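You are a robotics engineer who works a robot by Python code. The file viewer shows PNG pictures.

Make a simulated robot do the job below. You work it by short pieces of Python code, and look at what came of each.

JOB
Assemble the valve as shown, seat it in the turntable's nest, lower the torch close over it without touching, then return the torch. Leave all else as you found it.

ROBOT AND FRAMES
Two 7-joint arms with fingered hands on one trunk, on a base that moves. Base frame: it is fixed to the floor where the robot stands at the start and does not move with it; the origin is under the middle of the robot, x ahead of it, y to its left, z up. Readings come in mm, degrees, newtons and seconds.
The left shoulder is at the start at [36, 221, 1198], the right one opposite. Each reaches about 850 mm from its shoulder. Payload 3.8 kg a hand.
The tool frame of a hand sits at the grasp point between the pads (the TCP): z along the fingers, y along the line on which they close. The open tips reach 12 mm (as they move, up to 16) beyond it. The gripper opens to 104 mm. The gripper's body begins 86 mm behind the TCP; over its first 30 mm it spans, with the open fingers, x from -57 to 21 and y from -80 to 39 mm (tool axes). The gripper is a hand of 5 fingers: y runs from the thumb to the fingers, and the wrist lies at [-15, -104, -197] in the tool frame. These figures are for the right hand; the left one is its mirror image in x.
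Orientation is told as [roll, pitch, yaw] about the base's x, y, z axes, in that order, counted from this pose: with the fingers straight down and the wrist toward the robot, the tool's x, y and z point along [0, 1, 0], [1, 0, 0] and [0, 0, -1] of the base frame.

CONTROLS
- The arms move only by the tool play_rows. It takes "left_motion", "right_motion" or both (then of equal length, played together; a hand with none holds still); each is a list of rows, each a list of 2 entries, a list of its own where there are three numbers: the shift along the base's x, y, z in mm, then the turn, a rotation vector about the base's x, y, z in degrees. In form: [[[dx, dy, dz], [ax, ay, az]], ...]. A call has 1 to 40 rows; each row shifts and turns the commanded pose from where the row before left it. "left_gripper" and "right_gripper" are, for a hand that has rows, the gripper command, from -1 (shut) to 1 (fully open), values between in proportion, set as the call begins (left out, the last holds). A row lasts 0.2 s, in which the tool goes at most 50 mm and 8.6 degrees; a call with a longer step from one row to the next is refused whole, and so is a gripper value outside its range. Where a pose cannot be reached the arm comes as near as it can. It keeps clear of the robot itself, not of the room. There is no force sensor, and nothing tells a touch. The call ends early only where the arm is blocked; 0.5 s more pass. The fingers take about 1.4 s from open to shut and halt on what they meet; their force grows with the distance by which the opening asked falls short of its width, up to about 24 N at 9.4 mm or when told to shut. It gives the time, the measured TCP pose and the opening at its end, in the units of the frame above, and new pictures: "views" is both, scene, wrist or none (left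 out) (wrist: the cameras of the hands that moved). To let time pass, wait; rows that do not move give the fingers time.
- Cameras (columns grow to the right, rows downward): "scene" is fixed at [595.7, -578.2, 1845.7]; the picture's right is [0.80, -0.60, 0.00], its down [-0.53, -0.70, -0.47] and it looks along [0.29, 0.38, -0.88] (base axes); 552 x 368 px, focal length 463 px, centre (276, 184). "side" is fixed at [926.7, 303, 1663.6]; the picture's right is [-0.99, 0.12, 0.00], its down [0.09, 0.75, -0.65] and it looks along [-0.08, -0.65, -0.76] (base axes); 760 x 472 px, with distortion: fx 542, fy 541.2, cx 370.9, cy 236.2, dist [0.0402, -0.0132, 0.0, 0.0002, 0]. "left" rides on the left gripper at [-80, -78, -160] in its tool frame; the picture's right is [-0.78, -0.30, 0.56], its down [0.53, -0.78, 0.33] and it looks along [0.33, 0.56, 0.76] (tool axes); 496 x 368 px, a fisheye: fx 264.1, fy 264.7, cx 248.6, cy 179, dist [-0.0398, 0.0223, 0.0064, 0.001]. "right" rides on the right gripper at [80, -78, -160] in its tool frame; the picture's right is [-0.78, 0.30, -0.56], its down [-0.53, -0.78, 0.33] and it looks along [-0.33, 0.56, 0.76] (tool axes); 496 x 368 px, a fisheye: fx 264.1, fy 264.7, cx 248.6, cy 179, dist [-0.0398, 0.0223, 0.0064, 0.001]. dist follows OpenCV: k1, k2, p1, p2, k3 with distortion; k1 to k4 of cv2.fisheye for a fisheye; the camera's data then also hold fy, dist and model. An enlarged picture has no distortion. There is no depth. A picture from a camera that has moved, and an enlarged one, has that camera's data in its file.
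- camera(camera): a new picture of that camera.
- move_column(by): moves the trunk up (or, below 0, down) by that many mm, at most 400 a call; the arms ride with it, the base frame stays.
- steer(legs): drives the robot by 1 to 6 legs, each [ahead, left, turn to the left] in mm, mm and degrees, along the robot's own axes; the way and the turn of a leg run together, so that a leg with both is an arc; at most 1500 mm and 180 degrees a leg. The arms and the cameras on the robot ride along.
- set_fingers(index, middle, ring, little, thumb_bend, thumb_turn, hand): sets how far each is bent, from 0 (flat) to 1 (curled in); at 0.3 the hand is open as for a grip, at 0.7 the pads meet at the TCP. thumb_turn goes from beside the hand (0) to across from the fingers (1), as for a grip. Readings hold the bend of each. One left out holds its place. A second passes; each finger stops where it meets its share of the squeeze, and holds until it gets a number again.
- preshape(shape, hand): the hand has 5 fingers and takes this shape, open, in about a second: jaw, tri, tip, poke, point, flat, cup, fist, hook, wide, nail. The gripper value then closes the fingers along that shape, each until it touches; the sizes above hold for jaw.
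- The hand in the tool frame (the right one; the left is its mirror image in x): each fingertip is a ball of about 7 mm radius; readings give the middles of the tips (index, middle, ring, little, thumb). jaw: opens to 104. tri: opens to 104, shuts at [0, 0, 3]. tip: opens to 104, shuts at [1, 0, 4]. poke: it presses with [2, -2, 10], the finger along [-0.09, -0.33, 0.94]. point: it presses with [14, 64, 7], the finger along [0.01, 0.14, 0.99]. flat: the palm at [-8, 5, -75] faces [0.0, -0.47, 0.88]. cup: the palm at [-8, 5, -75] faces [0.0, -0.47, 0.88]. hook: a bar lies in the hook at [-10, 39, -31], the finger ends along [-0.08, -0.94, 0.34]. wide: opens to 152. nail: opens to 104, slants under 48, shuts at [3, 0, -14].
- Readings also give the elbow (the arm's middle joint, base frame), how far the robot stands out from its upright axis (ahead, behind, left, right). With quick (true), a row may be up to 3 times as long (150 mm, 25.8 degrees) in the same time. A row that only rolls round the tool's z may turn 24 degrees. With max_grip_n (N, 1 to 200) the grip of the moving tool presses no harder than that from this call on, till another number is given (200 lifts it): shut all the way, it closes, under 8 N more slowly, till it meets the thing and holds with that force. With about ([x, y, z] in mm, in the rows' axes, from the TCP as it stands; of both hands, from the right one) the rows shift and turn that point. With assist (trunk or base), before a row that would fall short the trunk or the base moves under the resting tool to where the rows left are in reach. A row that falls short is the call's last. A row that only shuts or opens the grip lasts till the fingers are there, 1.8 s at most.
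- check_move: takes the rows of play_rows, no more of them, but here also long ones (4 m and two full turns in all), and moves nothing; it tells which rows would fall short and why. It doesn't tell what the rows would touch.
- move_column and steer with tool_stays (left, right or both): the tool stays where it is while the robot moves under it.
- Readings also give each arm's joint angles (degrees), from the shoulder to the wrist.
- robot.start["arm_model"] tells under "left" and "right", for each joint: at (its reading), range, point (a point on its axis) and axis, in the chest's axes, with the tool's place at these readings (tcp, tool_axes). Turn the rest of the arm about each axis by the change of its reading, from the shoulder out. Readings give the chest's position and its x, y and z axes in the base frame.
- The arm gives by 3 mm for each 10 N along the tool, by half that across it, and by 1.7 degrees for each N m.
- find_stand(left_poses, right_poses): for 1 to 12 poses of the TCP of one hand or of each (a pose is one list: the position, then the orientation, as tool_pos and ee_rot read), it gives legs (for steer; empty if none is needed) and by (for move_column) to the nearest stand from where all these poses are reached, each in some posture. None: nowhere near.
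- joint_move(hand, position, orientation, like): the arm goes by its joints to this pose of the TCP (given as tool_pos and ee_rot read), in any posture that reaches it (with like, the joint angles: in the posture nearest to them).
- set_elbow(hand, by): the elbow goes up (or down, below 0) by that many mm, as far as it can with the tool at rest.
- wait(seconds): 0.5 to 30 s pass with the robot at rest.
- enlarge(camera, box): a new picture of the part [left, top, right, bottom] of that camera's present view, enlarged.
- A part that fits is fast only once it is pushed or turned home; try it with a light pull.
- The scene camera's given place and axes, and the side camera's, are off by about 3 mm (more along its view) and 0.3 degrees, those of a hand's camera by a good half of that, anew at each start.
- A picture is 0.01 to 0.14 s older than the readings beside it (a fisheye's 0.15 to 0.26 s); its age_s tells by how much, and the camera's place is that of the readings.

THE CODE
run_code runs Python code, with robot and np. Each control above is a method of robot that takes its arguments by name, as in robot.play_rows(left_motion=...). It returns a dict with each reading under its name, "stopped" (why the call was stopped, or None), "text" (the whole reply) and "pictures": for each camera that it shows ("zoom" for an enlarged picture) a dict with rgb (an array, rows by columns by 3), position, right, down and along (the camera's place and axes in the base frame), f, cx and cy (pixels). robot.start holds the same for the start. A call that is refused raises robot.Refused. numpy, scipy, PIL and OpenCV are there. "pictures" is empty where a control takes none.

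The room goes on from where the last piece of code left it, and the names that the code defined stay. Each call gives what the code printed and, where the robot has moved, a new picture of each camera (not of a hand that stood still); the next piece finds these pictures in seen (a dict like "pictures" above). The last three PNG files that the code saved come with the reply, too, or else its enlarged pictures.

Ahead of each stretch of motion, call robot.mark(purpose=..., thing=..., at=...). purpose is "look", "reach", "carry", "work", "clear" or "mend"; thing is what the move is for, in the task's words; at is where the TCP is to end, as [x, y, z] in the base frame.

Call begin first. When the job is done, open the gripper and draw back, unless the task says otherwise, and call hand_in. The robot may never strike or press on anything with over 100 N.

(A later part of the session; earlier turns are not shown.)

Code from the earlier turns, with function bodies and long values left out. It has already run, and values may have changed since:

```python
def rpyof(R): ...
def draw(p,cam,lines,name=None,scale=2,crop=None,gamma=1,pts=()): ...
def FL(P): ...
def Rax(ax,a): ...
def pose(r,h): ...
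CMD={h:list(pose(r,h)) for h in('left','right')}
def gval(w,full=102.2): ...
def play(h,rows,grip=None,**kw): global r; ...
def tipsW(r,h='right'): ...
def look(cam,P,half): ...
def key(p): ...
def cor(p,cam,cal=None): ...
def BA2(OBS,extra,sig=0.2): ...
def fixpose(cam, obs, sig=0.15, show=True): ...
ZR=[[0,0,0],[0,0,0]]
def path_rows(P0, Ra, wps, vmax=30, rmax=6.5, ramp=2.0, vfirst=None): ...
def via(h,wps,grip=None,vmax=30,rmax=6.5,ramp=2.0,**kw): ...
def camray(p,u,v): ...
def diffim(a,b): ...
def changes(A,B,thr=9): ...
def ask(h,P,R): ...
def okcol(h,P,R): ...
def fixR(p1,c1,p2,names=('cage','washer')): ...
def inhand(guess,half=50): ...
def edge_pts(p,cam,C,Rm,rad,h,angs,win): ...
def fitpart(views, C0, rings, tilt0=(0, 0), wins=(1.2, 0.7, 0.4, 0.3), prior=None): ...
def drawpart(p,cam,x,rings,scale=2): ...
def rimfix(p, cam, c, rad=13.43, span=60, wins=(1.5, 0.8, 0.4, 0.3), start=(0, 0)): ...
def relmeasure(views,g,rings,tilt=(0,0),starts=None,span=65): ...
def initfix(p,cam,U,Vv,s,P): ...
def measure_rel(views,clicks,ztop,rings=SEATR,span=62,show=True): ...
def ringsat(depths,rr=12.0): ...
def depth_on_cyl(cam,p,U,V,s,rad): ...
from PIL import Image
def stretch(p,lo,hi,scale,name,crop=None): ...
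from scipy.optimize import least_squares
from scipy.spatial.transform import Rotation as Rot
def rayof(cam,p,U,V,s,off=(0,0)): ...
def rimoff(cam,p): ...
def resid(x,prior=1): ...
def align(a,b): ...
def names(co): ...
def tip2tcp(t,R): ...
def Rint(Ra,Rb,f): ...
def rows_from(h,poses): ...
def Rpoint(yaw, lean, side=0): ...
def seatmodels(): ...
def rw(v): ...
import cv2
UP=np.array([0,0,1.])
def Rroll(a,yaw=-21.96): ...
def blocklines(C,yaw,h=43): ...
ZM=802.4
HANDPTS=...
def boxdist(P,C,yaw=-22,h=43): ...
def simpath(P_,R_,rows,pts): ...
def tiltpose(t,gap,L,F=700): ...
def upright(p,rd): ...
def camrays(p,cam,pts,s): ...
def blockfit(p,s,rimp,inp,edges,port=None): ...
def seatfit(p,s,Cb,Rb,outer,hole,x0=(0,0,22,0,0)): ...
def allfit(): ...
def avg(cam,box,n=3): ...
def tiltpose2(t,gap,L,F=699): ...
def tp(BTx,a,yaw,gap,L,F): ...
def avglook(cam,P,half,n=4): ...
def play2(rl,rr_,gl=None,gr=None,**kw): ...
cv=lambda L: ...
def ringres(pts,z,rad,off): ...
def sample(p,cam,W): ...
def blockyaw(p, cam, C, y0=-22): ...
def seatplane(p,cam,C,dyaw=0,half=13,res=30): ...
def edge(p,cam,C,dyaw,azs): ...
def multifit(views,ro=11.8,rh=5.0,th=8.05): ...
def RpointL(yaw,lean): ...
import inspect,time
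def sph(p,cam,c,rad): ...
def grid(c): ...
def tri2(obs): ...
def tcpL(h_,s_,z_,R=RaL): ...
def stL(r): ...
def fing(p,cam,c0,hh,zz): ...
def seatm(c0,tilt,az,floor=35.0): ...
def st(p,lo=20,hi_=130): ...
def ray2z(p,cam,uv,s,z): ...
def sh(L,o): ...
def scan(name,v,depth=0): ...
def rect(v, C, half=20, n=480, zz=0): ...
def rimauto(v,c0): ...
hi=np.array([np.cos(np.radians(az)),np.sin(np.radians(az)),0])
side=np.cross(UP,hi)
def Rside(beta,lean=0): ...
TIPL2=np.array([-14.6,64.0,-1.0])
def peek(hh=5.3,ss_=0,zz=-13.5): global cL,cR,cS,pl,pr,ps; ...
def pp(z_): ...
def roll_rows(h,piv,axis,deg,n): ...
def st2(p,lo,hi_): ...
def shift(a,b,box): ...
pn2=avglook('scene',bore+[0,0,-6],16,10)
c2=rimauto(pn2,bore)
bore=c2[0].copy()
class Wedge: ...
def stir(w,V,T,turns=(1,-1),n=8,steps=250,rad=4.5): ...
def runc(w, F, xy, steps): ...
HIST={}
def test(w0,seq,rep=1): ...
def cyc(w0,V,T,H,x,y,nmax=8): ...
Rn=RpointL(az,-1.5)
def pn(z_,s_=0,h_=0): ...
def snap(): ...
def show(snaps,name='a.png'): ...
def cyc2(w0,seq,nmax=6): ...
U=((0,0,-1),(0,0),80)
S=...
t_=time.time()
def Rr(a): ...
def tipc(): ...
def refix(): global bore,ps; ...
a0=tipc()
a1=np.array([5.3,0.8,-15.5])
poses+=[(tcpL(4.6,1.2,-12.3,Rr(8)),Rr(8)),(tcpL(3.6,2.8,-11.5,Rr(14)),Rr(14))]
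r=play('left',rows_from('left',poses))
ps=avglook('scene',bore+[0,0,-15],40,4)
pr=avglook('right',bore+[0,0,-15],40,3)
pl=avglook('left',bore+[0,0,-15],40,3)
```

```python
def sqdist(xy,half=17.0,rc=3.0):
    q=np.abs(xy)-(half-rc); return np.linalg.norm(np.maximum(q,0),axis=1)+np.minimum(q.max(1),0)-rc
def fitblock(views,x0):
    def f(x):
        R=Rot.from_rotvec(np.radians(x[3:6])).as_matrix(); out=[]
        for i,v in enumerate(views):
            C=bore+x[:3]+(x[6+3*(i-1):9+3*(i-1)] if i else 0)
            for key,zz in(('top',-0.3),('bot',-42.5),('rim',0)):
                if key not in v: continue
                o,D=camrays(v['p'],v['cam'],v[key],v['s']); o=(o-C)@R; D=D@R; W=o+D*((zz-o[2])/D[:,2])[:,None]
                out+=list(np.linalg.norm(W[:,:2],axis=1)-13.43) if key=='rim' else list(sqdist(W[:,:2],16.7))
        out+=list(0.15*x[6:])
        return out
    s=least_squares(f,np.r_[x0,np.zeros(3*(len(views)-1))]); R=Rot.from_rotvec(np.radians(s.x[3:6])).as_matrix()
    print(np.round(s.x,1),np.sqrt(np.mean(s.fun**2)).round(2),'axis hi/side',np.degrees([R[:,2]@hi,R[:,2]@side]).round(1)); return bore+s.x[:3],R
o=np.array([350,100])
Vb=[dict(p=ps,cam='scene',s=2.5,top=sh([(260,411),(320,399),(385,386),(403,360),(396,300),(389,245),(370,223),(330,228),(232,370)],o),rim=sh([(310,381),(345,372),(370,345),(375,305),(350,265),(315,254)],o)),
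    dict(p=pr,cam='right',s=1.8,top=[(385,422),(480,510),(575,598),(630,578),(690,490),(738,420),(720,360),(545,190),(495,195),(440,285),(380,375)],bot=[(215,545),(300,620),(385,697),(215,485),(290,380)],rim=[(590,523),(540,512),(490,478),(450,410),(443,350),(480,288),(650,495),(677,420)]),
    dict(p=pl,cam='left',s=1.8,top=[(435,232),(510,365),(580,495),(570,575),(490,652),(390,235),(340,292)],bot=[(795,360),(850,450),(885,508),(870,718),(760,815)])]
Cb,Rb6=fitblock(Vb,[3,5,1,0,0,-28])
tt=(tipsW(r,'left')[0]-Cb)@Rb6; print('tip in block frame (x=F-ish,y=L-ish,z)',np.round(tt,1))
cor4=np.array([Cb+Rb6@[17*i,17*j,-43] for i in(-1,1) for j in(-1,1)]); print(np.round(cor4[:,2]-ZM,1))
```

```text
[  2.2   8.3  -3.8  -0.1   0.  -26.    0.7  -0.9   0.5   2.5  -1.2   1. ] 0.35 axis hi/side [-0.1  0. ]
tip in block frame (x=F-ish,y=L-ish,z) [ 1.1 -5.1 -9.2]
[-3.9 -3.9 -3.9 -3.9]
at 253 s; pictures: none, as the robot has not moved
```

```python
a0=tipc(); R0_=CMD['left'][1]
poses=[(tcpL(*(a0+np.array(d)),R0_),R0_) for d in((-1.5,-0.6,3),(-3.5,-2,10),(-6,-3.5,19),(-9,-4.5,26))]
robot.mark(purpose='mend',thing='tilted seat in the valve block',at=[float(v) for v in poses[-1][0]])
r=play('left',rows_from('left',poses)); stL(r); print(r['left_bend'])
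pn3=avglook('scene',bore+[2,5,-6],16,10)
c3=rimauto(pn3,bore+[2,5,0]); print(c3,(c3[0]-bore)@hi,(c3[0]-bore)@side)
A_=rect(pn2,c2[0]+hi*4,13,780); B_=rect(pn3,c3[0]+hi*4,13,780)
im=np.hstack([A_,B_]).copy()
for y in range(0,780,60): cv2.line(im,(740,y),(820,y),(255,0,0),1); cv2.putText(im,str(y),(760,y-2),0,0.4,(255,255,0),1)
Image.fromarray(im).save('a.png')
```

```text
t 254.5 stop None | cmd [ 696.94 -180.11  869.62] [  14.67    6.34 -117.67] | read [ 697.3 -180.6  870.3] [14.9, 6.2, -117.5] gap 0.1
 tips [[-14.5, 60.9, -0.2], [9.6, -6.7, -57.1], [25.5, -10.1, -62.9], [37.0, -10.2, -66.5], [-17.9, 31.7, -27.5]] q [41.2, 18.1, -71.4, 87.7, 51.6, -54.5, -41.7]
 defl hi/side/z [0.2 0.5 0.7] rot about hi/side/z [ 0.2 -0.1  0.1] | tip read [-8.3 -0.7 14.9] rigid [-5.1 -1.  15.3] F~ 2 bend None
[0.29, 1.0, 1.0, 1.0, 1.0, 0.87]
(array([ 658.72, -227.67,  845.34]), np.float64(0.013775638425214783)) -8.91325144375704 0.8149872517146088
at 255 s; pictures: scene, left, side, a.png
```

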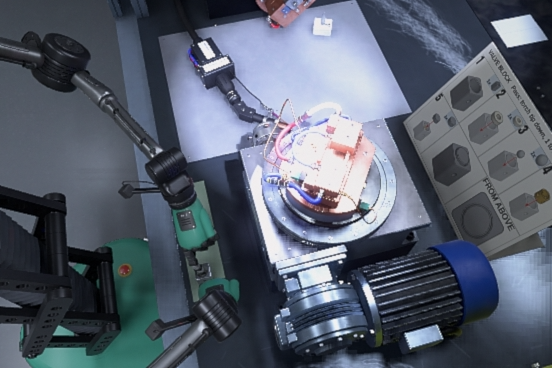

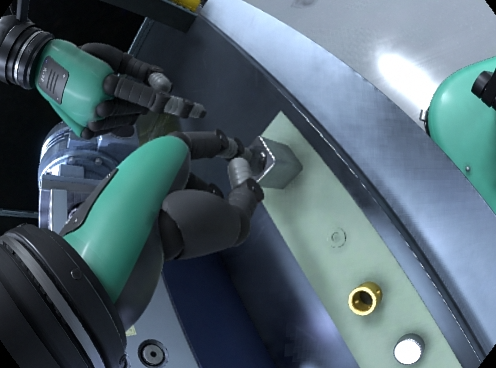

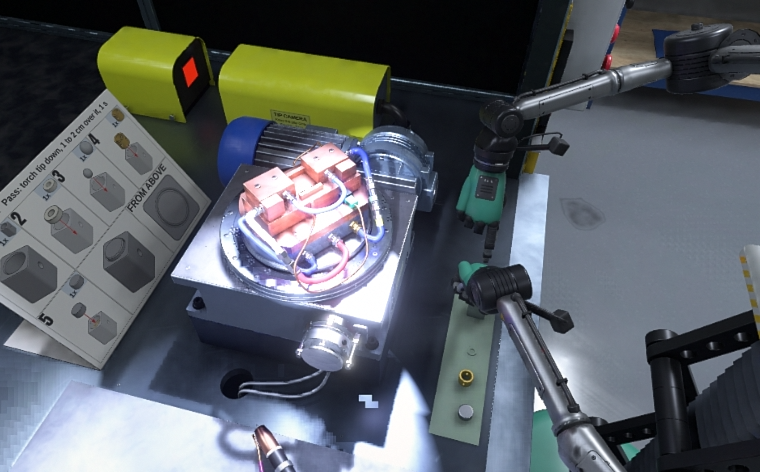

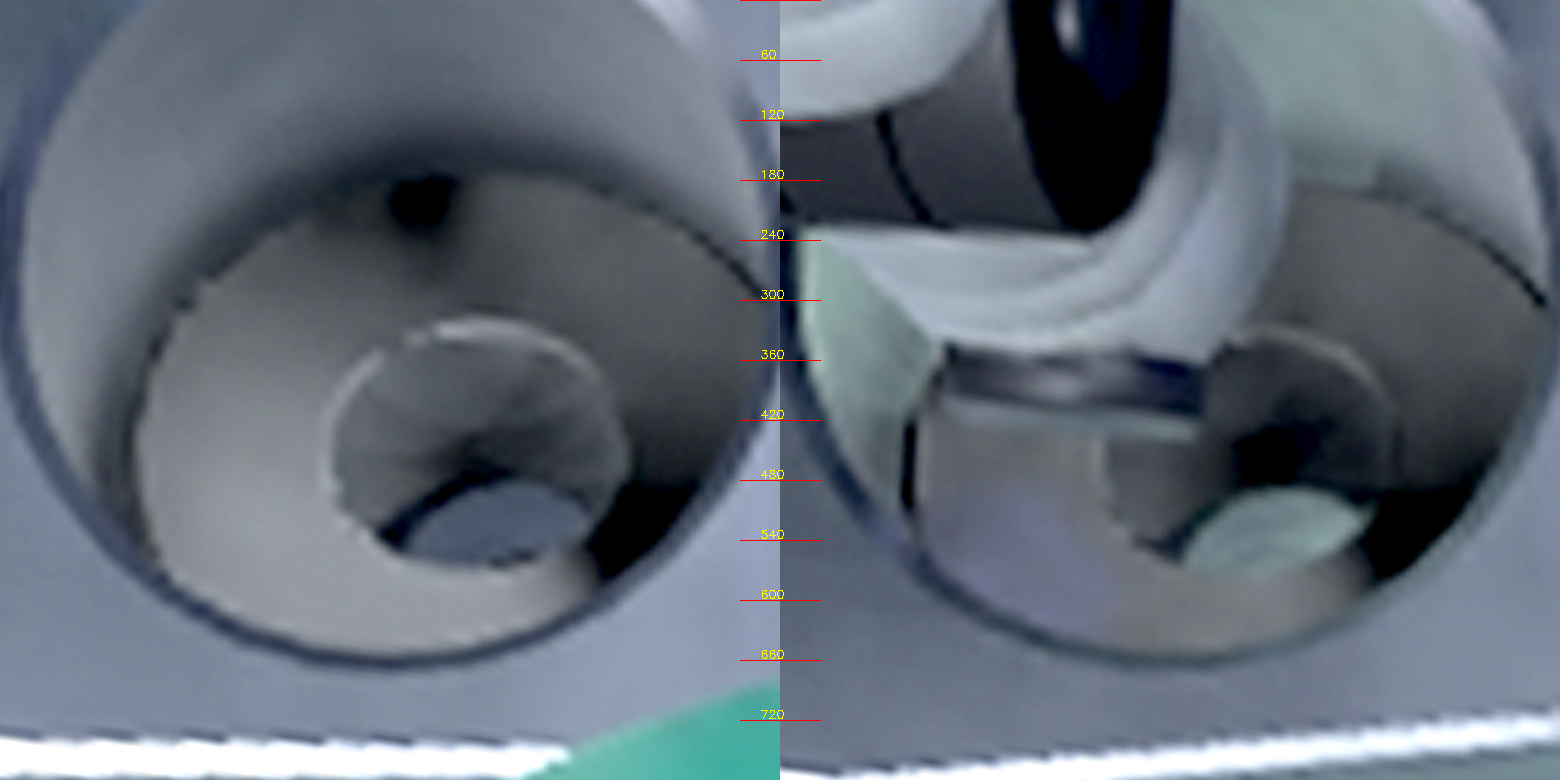

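```python
bore=c3[0].copy(); cS=bore.copy()
ps=avglook('scene',bore,22,5)
try: print(blockyaw(ps,'scene',bore,-23))
except Exception as e: print(e)
draw(ps,'scene',blocklines(bore,-23),'a.png',scale=3,gamma=0.6,crop=(450,250,1250,950))
print(r['right_tool_pos'],r['right_ee_rot'],CMD['right'][0],FL(bore))
```

```text
[(-24.0, 1736), (-24.4, 36), (-24.6, 29), (-24.1, 829)]
[629.5, -347.7, 897.2] [-0.5, 16.2, 68.1] [ 626.02 -346.07  897.93] [696.07  35.18 845.34]
at 255 s; pictures: a.png
```

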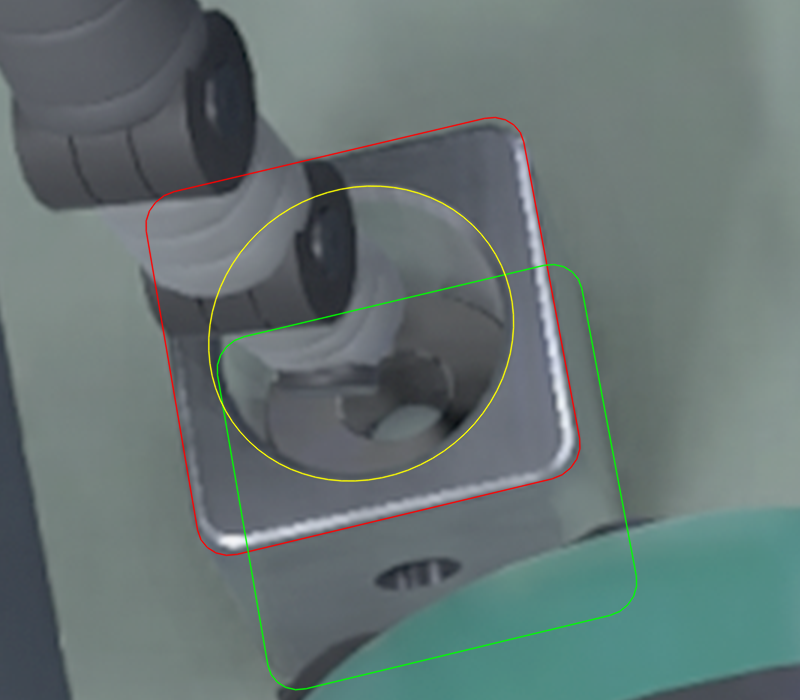

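```python
CMD['right'][0]=np.array([628.6,-348.3,897.6])
yb=-24.1; az=yb-91.5; hi=np.array([np.cos(np.radians(az)),np.sin(np.radians(az)),0]); side=np.cross(UP,hi)
RG=Rroll(56,yb); GR=np.array([bore[0],bore[1],ZM+26.0])+3*hi
c0,Rc=CMD['right']; n=16; poses=[]
for i in range(1,n+1):
    f=i/n; f=0.75*f+0.25*(0.5-0.5*np.cos(np.pi*f)); g=min(1,f/0.86)
    b_=(1-f)**2*c0+2*f*(1-f)*(GR-85*RG[:,2])+f*f*GR
    poses.append((b_,Rint(Rc,RG,g)))
rowsG=rows_from('right',poses); print(max(np.linalg.norm(x[1]) for x in rowsG))
op=HANDPTS['tri'].copy(); print(op); op[:3,1]=[35,35,-35]
print([(float(a_),float(b_)) for a_,b_ in simpath(c0,Rc,rowsG,op)])
print(robot.check_move(right_motion=rowsG)['text'][:200])
```

```text
9.297041791465228
[[   9.   38.    4.    7.]
 [  -9.   38.    4.    7.]
 [   0.  -38.    3.    8.]
 [   9.   50.  -25.    9.]
 [  -9.   50.  -25.    9.]
 [ -27.   20.  -42.    9.]
 [ -44.   20.  -52.    9.]
 [ -44.   -5.  -62.    8.]
 [ -50.   10.  -90.   10.]
 [  80.  -78. -160.   25.]
 [ -15. -104. -197.   45.]
 [  15.  -50.  -50.   12.]]
[(74.0, 70.0), (73.0, 65.0), (72.0, 59.0), (70.0, 53.0), (67.0, 47.0), (64.0, 41.0), (59.0, 35.0), (53.0, 30.0), (48.0, 24.0), (43.0, 19.0), (38.0, 15.0), (31.0, 12.0), (25.0, 11.0), (19.0, 10.0), (14.0, 10.0), (9.0, 10.0)]
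every row is in reach
right fingertips at the last pose, as now bent (base frame): [[716.0, -248.0, 840.0], [628.0, -276.0, 853.0], [621.0, -287.0, 843.0], [616.0, -295.0, 836.0], [679.0, -254.0, 858.
at 255 s; pictures: scene, side
```

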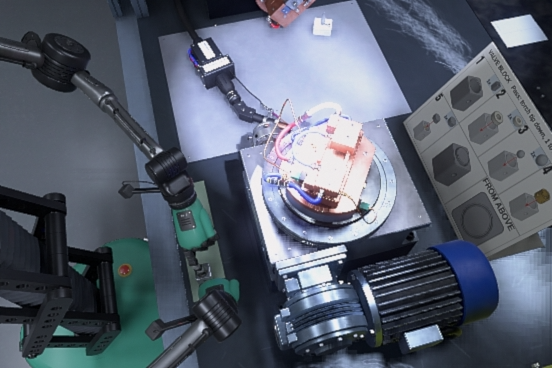

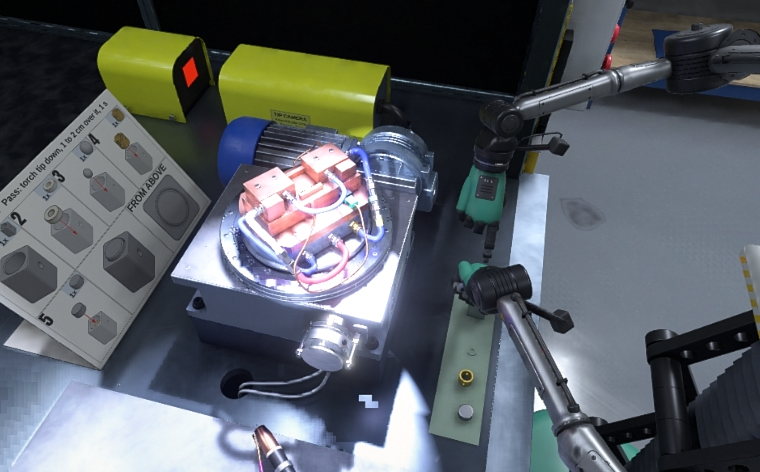

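```python
n=18; poses=[]
for i in range(1,n+1):
    f=i/n; f=0.75*f+0.25*(0.5-0.5*np.cos(np.pi*f)); g=min(1,f/0.86)
    b_=(1-f)**2*c0+2*f*(1-f)*(GR-85*RG[:,2])+f*f*GR
    poses.append((b_,Rint(Rc,RG,g)))
rowsG=rows_from('right',poses); print(max(np.linalg.norm(x[1]) for x in rowsG))
robot.mark(purpose='mend',thing='valve block',at=[float(v) for v in GR])
r=robot.preshape(shape='tri',hand='right')
r=play('right',rowsG,gval(52))
print(np.round([[ (t-bore)@hi,(t-bore)@side,t[2]-ZM] for t in tipsW(r)],1))
v1=look('side',bore-[0,0,10],35); v2=look('right',bore-[0,0,10],35)
draw(v1,'side',blocklines(bore,yb),'a.png',scale=1.5,gamma=0.6); draw(v2,'right',blocklines(bore,yb),'b.png',scale=1.8,gamma=0.6)
```

```text
8.267862325044522
t 259.6 stop None | cmd [ 657.43 -230.38  828.4 ] [ 56.    0.  -24.1] | read [ 654.8 -231.   828.9] [56.0, -0.1, -24.0] gap 52.7
 tips [[7.9, 33.2, 4.2], [-8.8, 34.0, 4.2], [-25.4, -6.6, -54.4], [-36.2, -8.2, -62.3], [-0.5, -34.2, 4.2]] q [-7.5, 43.2, -29.9, 90.2, 123.1, -18.8, -29.2]
[[ -4.1  30.9  30.8]
 [  5.2  31.9  16.9]
 [ 64.2  -7.1  35.9]
 [ 76.8  -8.3  31.3]
 [  2.5 -36.4  23.7]]
at 260 s; pictures: scene, right, side, a.png, b.png
```

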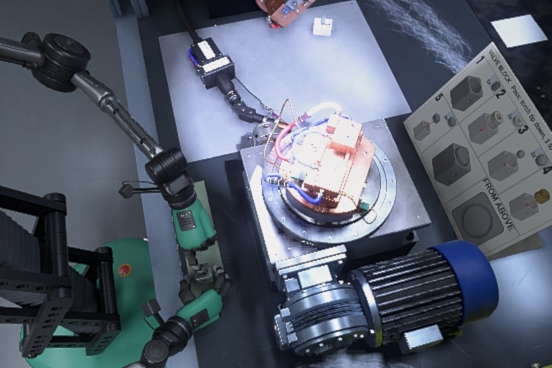

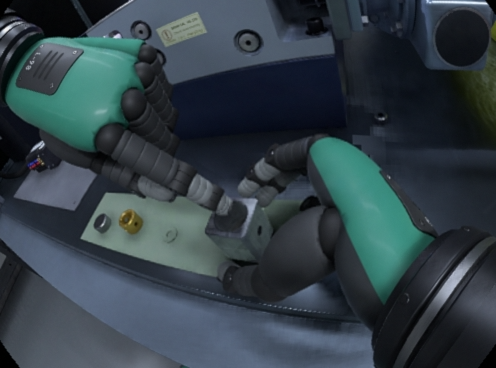

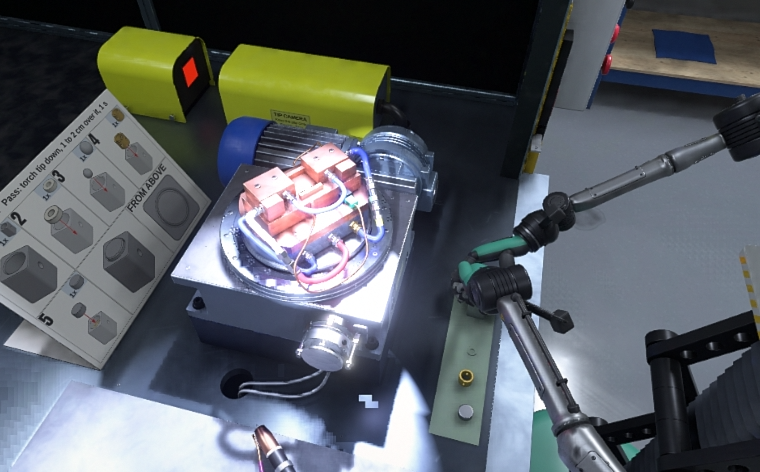

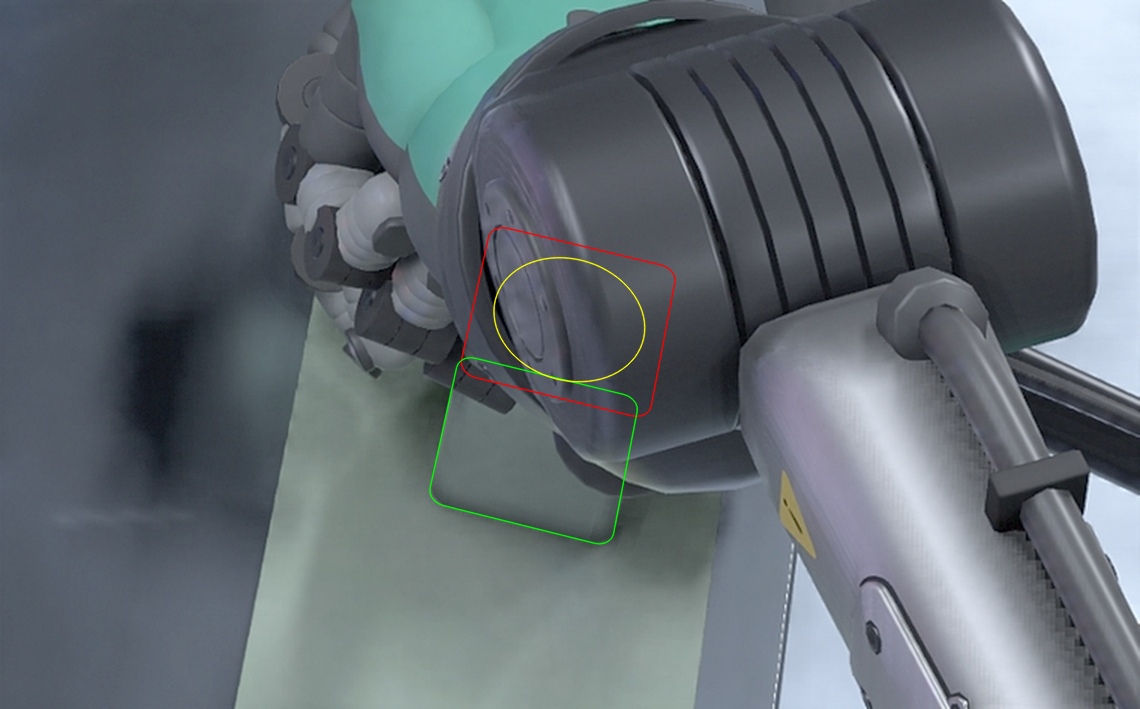

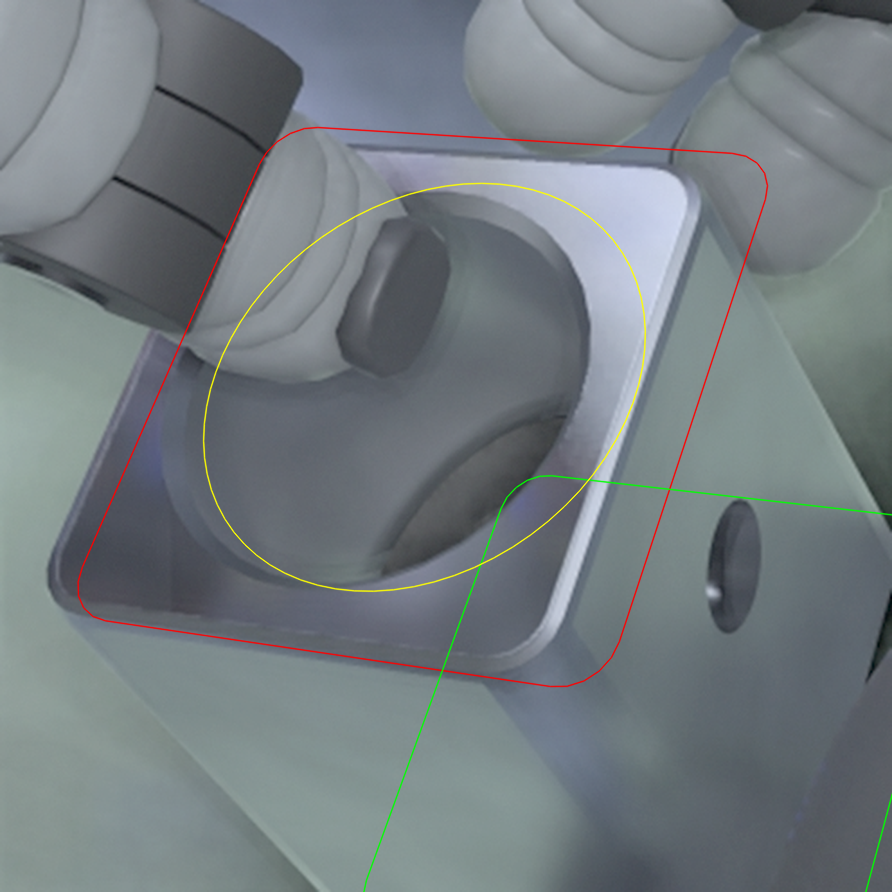

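```python
r=play('right',[rw(2.2*side-0.8*hi)],-1,max_grip_n=22)
r=play('right',[ZR],None)
refix()
ps=avglook('scene',bore,22,5); print(blockyaw(ps,'scene',bore,-24))
draw(ps,'scene',blocklines(bore,-24),'a.png',scale=3,gamma=0.6,crop=(450,250,1250,950)); stL(r); print(tipc())
```

```text
t 260.2 stop None | cmd [ 659.76 -230.61  828.4 ] [ 56.    0.  -24.1] | read [ 657.4 -229.7  829.1] [56.0, -0.1, -23.9] gap 43.8
 tips [[8.3, 28.2, 4.4], [-9.9, 27.8, 4.0], [-25.4, -6.6, -54.4], [-36.2, -8.2, -62.3], [0.0, -28.9, 3.8]] q [-7.1, 43.1, -30.1, 90.0, 122.9, -18.8, -29.1]
t 261.0 stop None | cmd [ 659.76 -230.61  828.4 ] [ 56.    0.  -24.1] | read [ 657.2 -229.7  829. ] [56.0, -0.1, -23.9] gap 31.6
 tips [[9.3, 21.7, 4.5], [-8.0, 22.1, 4.2], [-26.8, -7.2, -56.3], [-35.5, -7.8, -63.2], [-0.3, -23.2, 3.1]] q [-7.1, 43.1, -30.1, 90.0, 122.9, -18.7, -29.1]
block shift [ 0.05 -1.33] res 0.017
[(-23.6, 1827), (-23.4, 35), (-25.2, 40), (-23.7, 862)]
 defl hi/side/z [0.1 0.4 0.4] rot about hi/side/z [ 0.2 -0.2  0.1] | tip read [ 0.3 -0.4 14.6] rigid [ 3.5 -0.8 15. ] F~ 1 bend None
[ 3.3 -1.4 14.5]
at 261 s; pictures: scene, right, side, a.png
```

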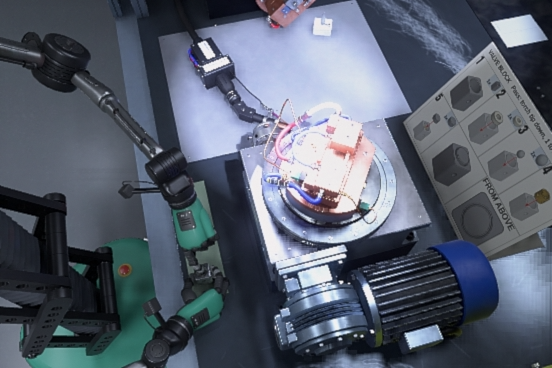

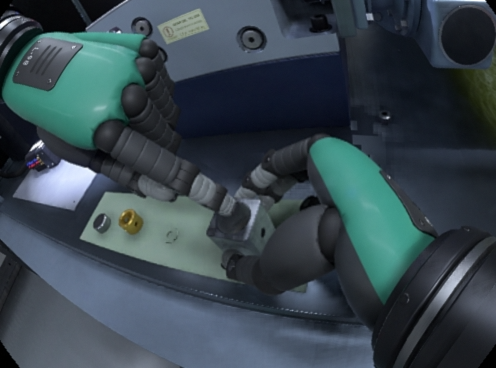

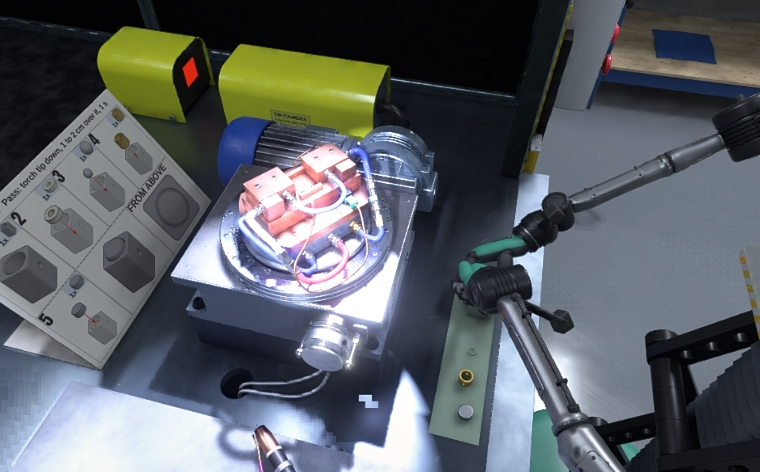

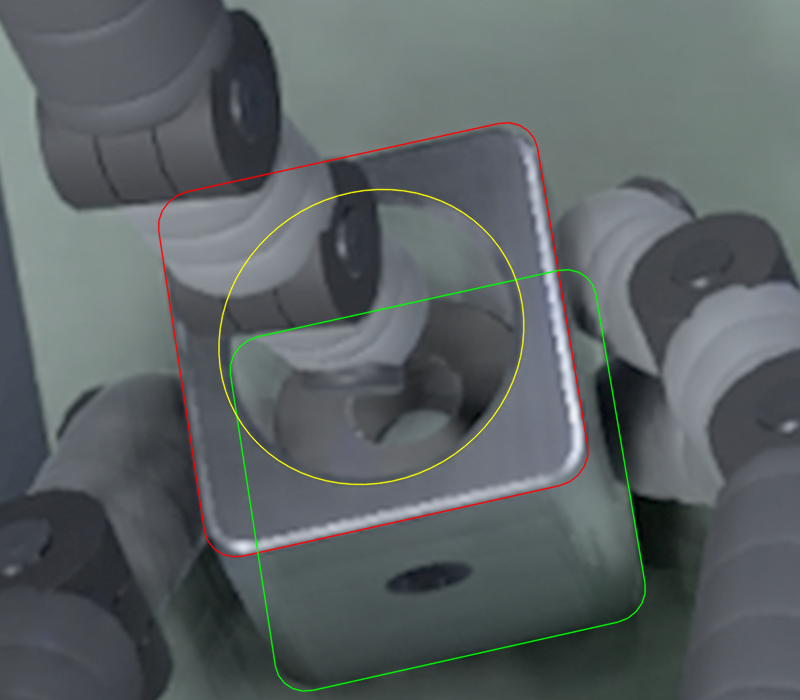

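```python
Rn=RpointL(az,-1.5)
def stroke_pt(s,z_,a=14,y0=3.0):
    d=max(0,-15.0-z_); f=d/30
    return (tcpL(7.8-6.3*f,s*(y0+d*np.tan(np.radians(a))+2*f)-1.3*f+0.3,z_,Rr(a*s)),Rr(a*s))
P1,R1=stroke_pt(1,-11.5); c0,Rc=CMD['left']
poses=[]
for (h_,s_,z_),f in(((3.8,-0.5,9),0.3),((4.5,0.8,0),0.7),((6.0,2.2,-7),1)):
    R=Rint(Rc,R1,f); poses.append((tcpL(h_,s_,z_,R),R))
poses+=[stroke_pt(1,z_) for z_ in(-11.5,-16,-24,-33,-41,-45)]
robot.mark(purpose='mend',thing='tilted seat in the valve block',at=[float(v) for v in poses[-1][0]])
r=play('left',rows_from('left',poses)); stL(r); print(r['left_bend'],r['right_finger_gap'],r['right_tool_pos'])
sA=snap(); show([sA])
```

```text
t 263.4 stop stopped in row 9 (left hand): the arm was blocked; the commanded pose is now the measured one | cmd [ 706.06 -181.44  810.12] [  14.67    6.34 -113.97] | read [ 701.5 -188.9  834.3] [13.2, -0.1, -116.3] gap 96.0
 tips [[-12.5, 61.0, 0.6], [9.6, -6.7, -57.1], [25.5, -10.1, -62.9], [37.0, -10.2, -66.5], [-17.9, 31.7, -27.5]] q [38.1, 17.2, -70.0, 80.0, 59.1, -45.8, -50.3]
clock: 263.4
left_tool_pos: [701.5, -188.9, 834.3]
left_ee_rot: [13.2, -0.1, -116.3]
left_finger_gap: 96.0
left_shape: point
left_bend: [0.3, 1.0, 1.0, 1.0, 1.0, 0.87]
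left_fingertips: [[-12.5, 61.0, 0.6], [9.6, -6.7, -57.1], [25.5, -10.1, -62.9], [37.0, -10.2, -66.5], [-17.9, 31.7, -27.5]]
left_joint angles: [38.1, 17.2, -70.0, 80.0, 59.1, -45.8, -50.3]
left_elbow: [637.8, 231.9, 1099.8]
right_tool_pos: [658.8, -236.1, 828.9]
right_ee_rot: [56.0, -0.1, -24.0]
right_finger_gap: 28.1
right_shape: tri
right_bend: [0.59, 0.59, 1.0, 1.0, 0.58, 1.0]
right_fingertips: [[8.1, 21.5, 4.3], [-8.8, 21.5, 4.0], [-24.9, -5.3, -64.5], [-36.5, -5.4, -70.5], [0.0, -22.3, 1.9]]
right_joint angles: [-7.0, 43.0, -29.6, 89.6, 123.1, -19.3, -29.4]
right_elbow: [212.2, -341.6, 1099.7]
left joints allow a turn about the tool's z of: [90.0, -70.0]
trunk travel left (down, up): [-393.0, 64.0]
robot x, y, heading: [352.4, 44.7, -21.3]
stands out: [452.0, 373.0, 363.0, 488.0]
chest position: [329.3, 50.4, 1322.4]
chest axes: [[0.9301, -0.3671, -0.0133], [0.3672, 0.9301, 0.001], [0.012, -0.0058, 0.9999]]
stopped in row 9 (left hand): the arm was blocked; the commanded pose is now the measured one
 defl hi/side/z [ 8.7 -0.9 24.2] rot about hi/side/z [-1.4 -6.5 -2.2] | tip read [  7.4  10.4 -14.4] rigid [ 10.3   7.9 -13.3] F~ 81 bend None
[0.3, 1.0, 1.0, 1.0, 1.0, 0.87] 28.1 [658.8, -236.1, 828.9]
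at 263 s; pictures: scene, right, left, side, a.png
```

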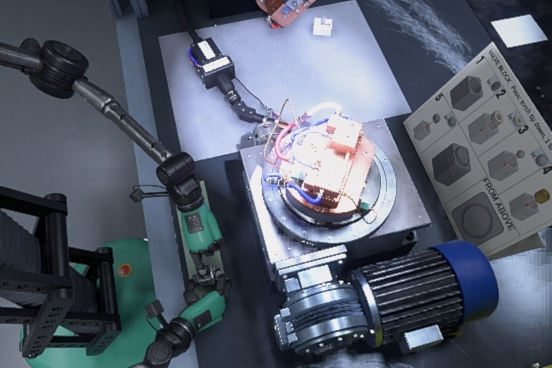

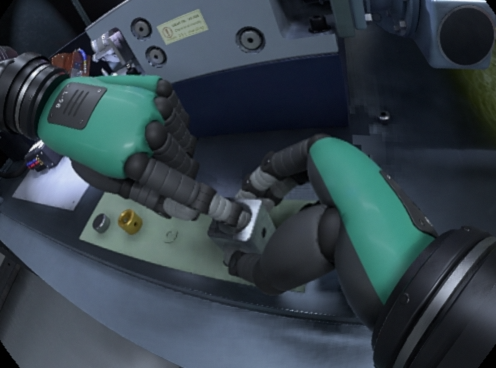

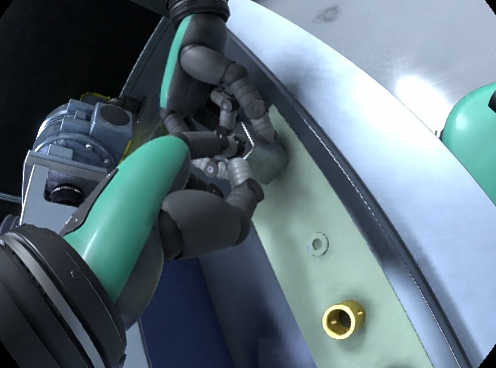

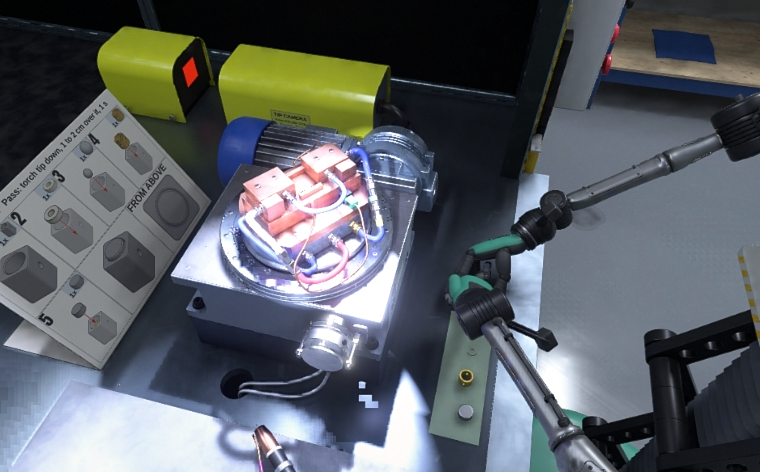

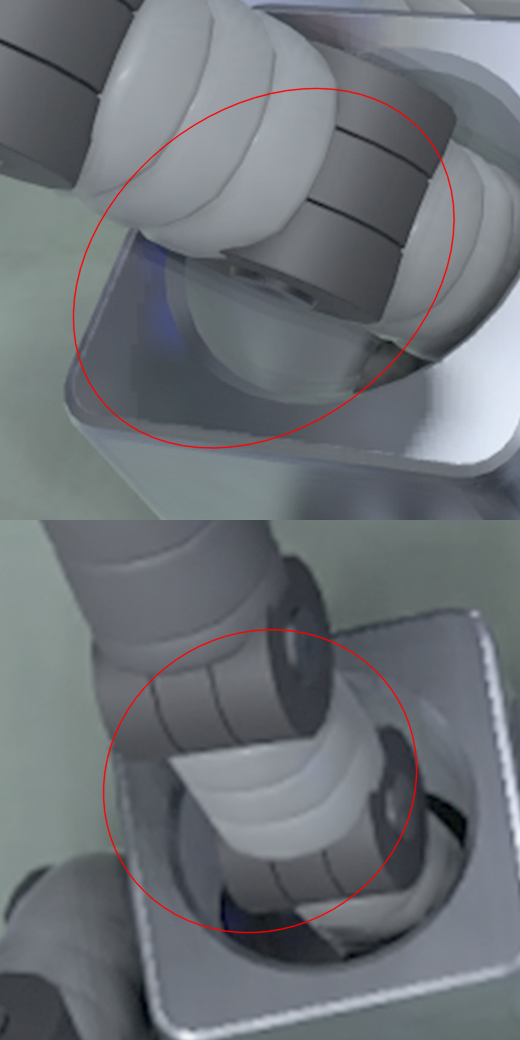

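```python
rb=r
r=robot.wait(seconds=0.5)
for h in('left','right'): print(h,r[h+'_tool_pos'],r[h+'_ee_rot'],r[h+'_fingertips'][0],r[h+'_finger_gap'],'cmd',np.round(CMD[h][0],1))
print(r['chest position'],r['chest axes'])
t=robot.check_move(left_motion=[ZR],right_motion=[ZR])['text']; print(t)
ps=avglook('scene',bore+[0,0,-10],28,5); pr=avglook('right',bore+[0,0,-10],35,3); pl=avglook('left',bore+[0,0,-10],35,3)
b0=bore+3.6*hi+4.8*side
draw(ps,'scene',blocklines(b0,-24),'a.png',scale=3,gamma=0.6,crop=(450,150,1300,950))
draw(pr,'right',blocklines(b0,-24),'b.png',scale=1.8,gamma=0.6)
draw(pl,'left',blocklines(b0,-24),'c.png',scale=1.8,gamma=0.6)
```

```text
left [701.0, -186.1, 836.0] [13.9, 0.8, -116.0] [-12.9, 63.2, 0.4] 96.0 cmd [ 706.1 -181.4  810.1]
right [658.4, -235.7, 829.1] [55.8, -0.5, -24.1] [8.1, 22.0, 4.2] 28.1 cmd [ 659.8 -230.6  828.4]
[328.2, 51.9, 1322.4] [[0.9303, -0.3666, -0.0118], [0.3666, 0.9304, 0.0001], [0.011, -0.0044, 0.9999]]
every row is in reach
left fingertips at the last pose, as now bent (base frame): [[665.0, -239.0, 830.0], [702.0, -180.0, 892.0], [715.0, -183.0, 902.0], [724.0, -188.0, 909.0], [668.0, -205.0, 855.0]]
right fingertips at the last pose, as now bent (base frame): [[682.0, -235.0, 832.0], [678.0, -244.0, 818.0], [626.0, -293.0, 844.0], [621.0, -304.0, 837.0], [640.0, -223.0, 827.0]]
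at 264 s; pictures: scene, side, a.png, b.png, c.png
```

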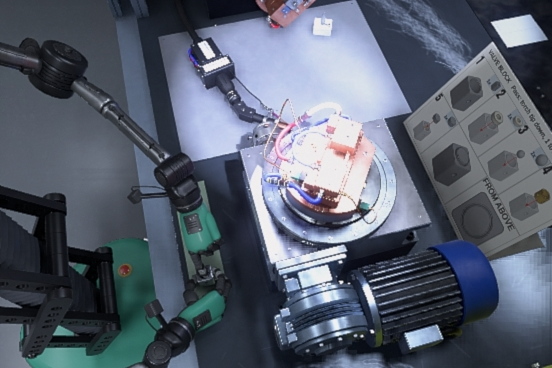

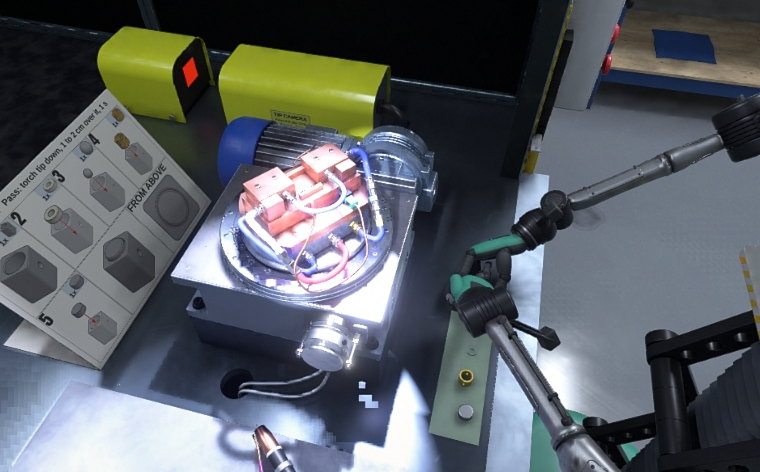

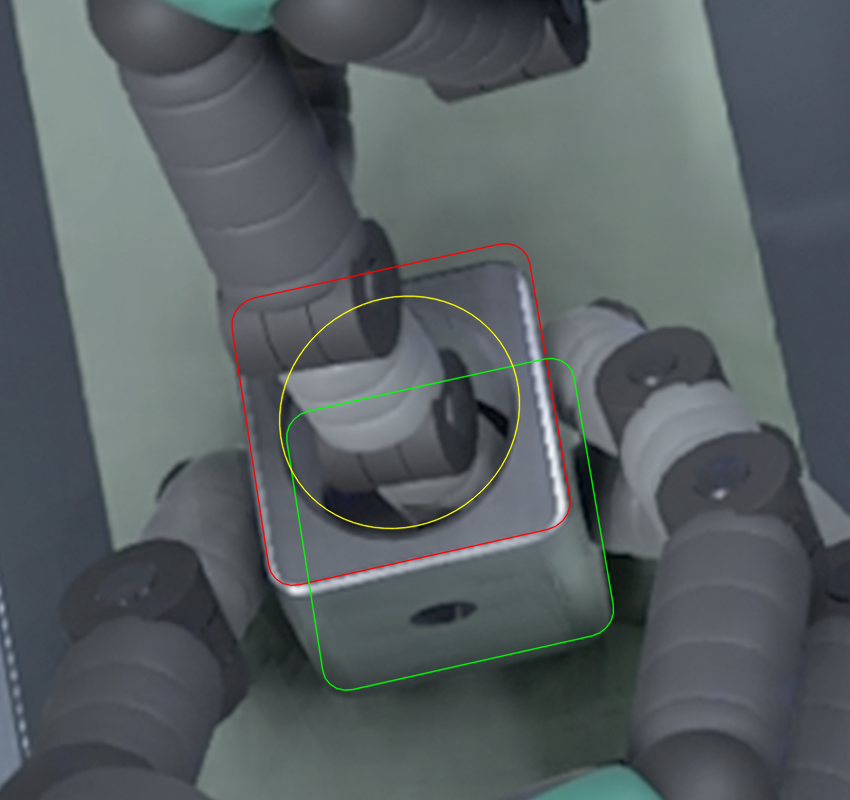

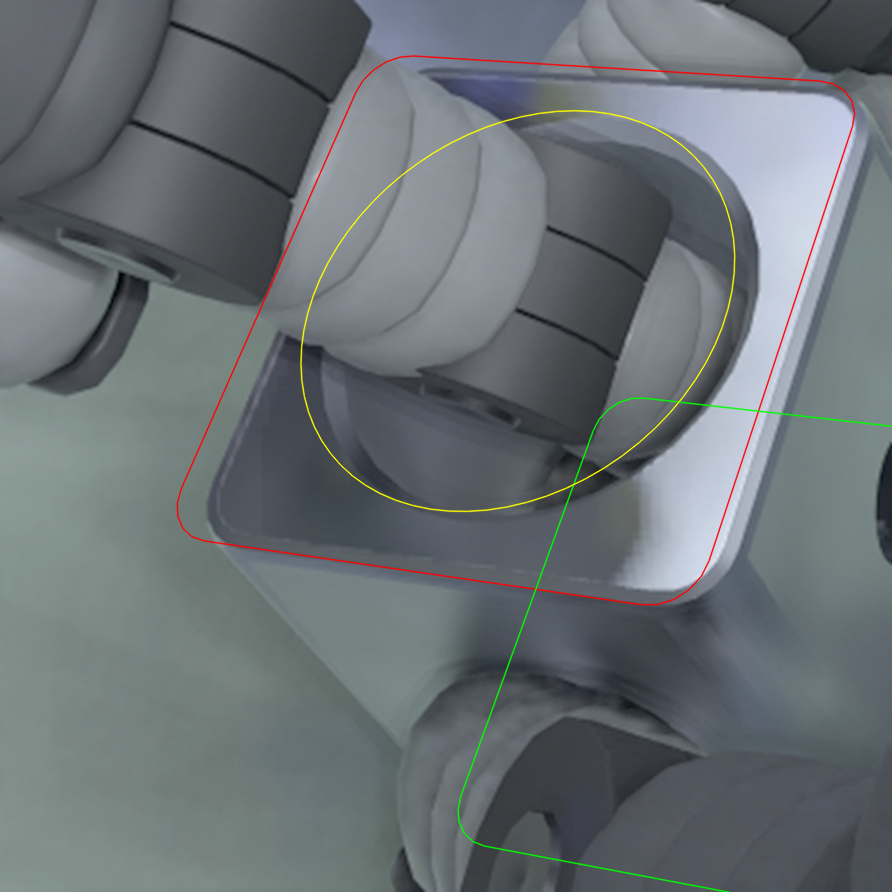

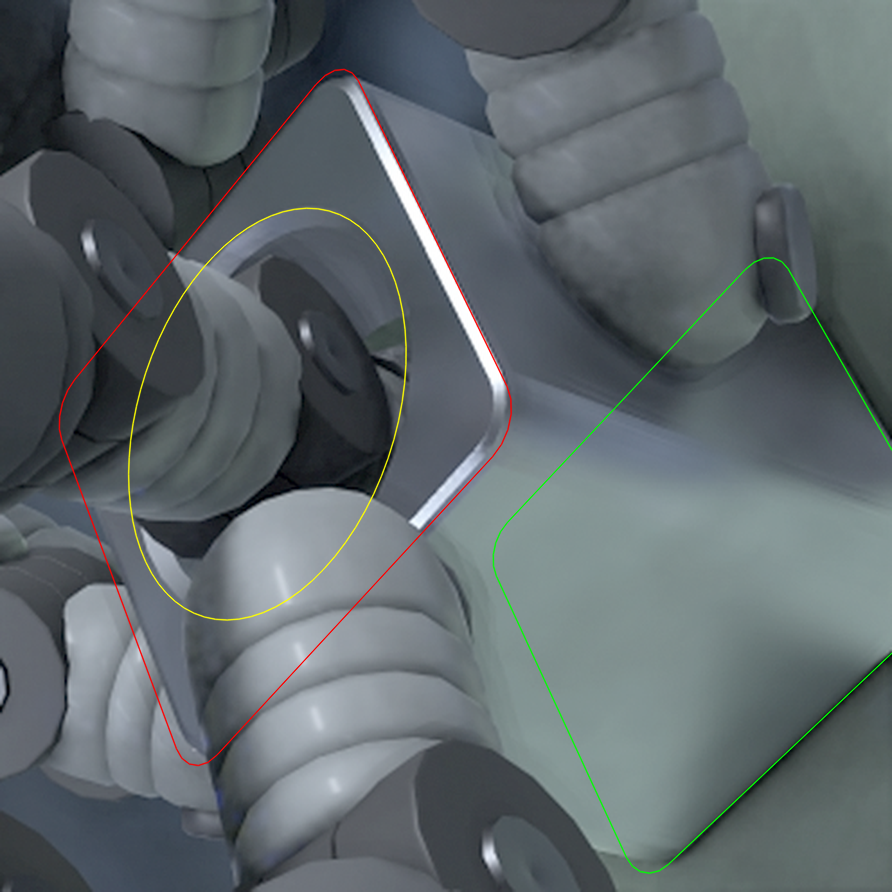

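```python
import re,ast
def getcmd(h,r):
    t=robot.check_move(**{h+'_motion':[ZR]})['text']; W=np.array(ast.literal_eval(re.search(h+r' fingertips[^:]*: (\[\[.*?\]\])',t).group(1)))
    T_=np.array(r[h+'_fingertips']); rot,_=Rot.align_vectors(W-W.mean(0),T_-T_.mean(0)); R=rot.as_matrix(); P=W.mean(0)-R@T_.mean(0)
    print(h,np.round(P,1),np.round(rpyof(R),1),'rms',np.sqrt(np.mean((P+T_@R.T-W)**2)).round(2)); return P,R
PL_,RL_=getcmd('left',r); PR_,RR_=getcmd('right',r)
print(pose(rb,'left')[0],rb['left_ee_rot'])
```

```text
left [ 705.7 -189.2  834.4] [  17.4    0.3 -118.4] rms 0.16
right [ 658.6 -233.6  827.6] [ 55.5  -1.1 -24. ] rms 0.33
[ 701.5 -188.9  834.3] [13.2, -0.1, -116.3]
at 264 s; pictures: scene, side
```

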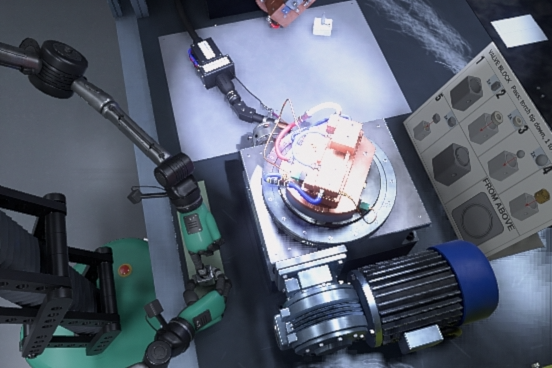

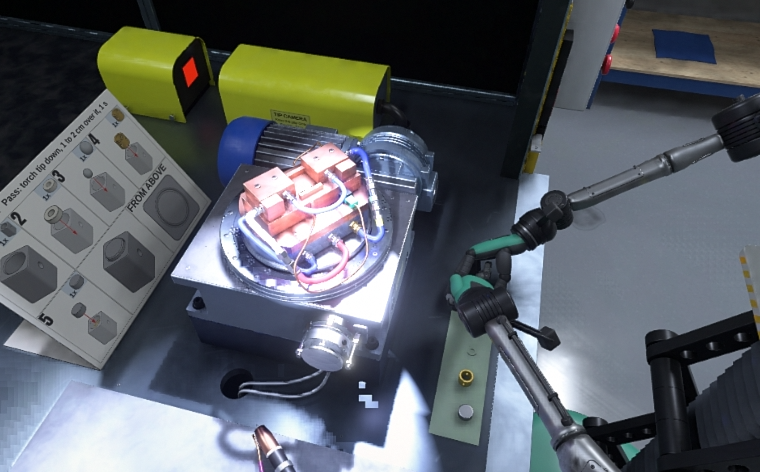

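```python
CMD['left']=[pose(rb,'left')[0].copy(),pose(rb,'left')[1].copy()]
bore=bore+5*hi+4.8*side
c0,Rc=CMD['left']
R2=Rr(0)
poses=[]
for (h_,s_,z_),f in(((-1,-1,4),0),((-2,-3,12),0.05),((-3.5,-5,22),0.35),((-7,-6,31),0.7),((-11,-6,36),1)):
    R=Rint(Rc,R2,f); t=c0+Rc@TIPL2+hi*h_+side*s_+UP*z_; poses.append((t-R@TIPL2,R))
robot.mark(purpose='mend',thing='tilted seat in the valve block',at=[float(v) for v in poses[-1][0]])
r=play('left',rows_from('left',poses)); stL(r); print(r['right_tool_pos'],r['chest position'])
pn4=avglook('scene',bore+[0,0,-6],16,10)
c4=rimauto(pn4,bore); print(c4,(c4[0]-bore)@hi,(c4[0]-bore)@side)
A_=rect(pn3,c3[0]+hi*4,13,780); B_=rect(pn4,c4[0]+hi*4,13,780)
im=np.hstack([A_,B_]).copy()
for y in range(0,780,60): cv2.line(im,(740,y),(820,y),(255,0,0),1); cv2.putText(im,str(y),(760,y-2),0,0.4,(255,255,0),1)
Image.fromarray(im).save('a.png')
```

```text
t 266.0 stop None | cmd [ 700.19 -176.22  874.5 ] [   0.58    6.55 -115.56] | read [ 702.5 -175.4  874.7] [1.7, 8.1, -115.0] gap 0.1
 tips [[-13.1, 63.8, -0.4], [9.6, -6.7, -57.1], [25.5, -10.1, -62.9], [37.0, -10.2, -66.5], [-17.9, 31.7, -27.5]] q [44.9, 13.6, -68.7, 78.3, 62.7, -63.5, -41.4]
 defl hi/side/z [-1.7  1.7  0.2] rot about hi/side/z [1.1 1.6 0.4] | tip read [-7.8  1.  20.4] rigid [-7.5 -0.5 20.9] F~ 1 bend None
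[658.7, -235.1, 827.4] [328.5, 51.6, 1322.5]
(array([ 659.1 , -232.7 ,  845.34]), np.float64(0.013636544012220923)) -0.6795976198254909 -0.9536897859874022
at 266 s; pictures: scene, left, side, a.png
```

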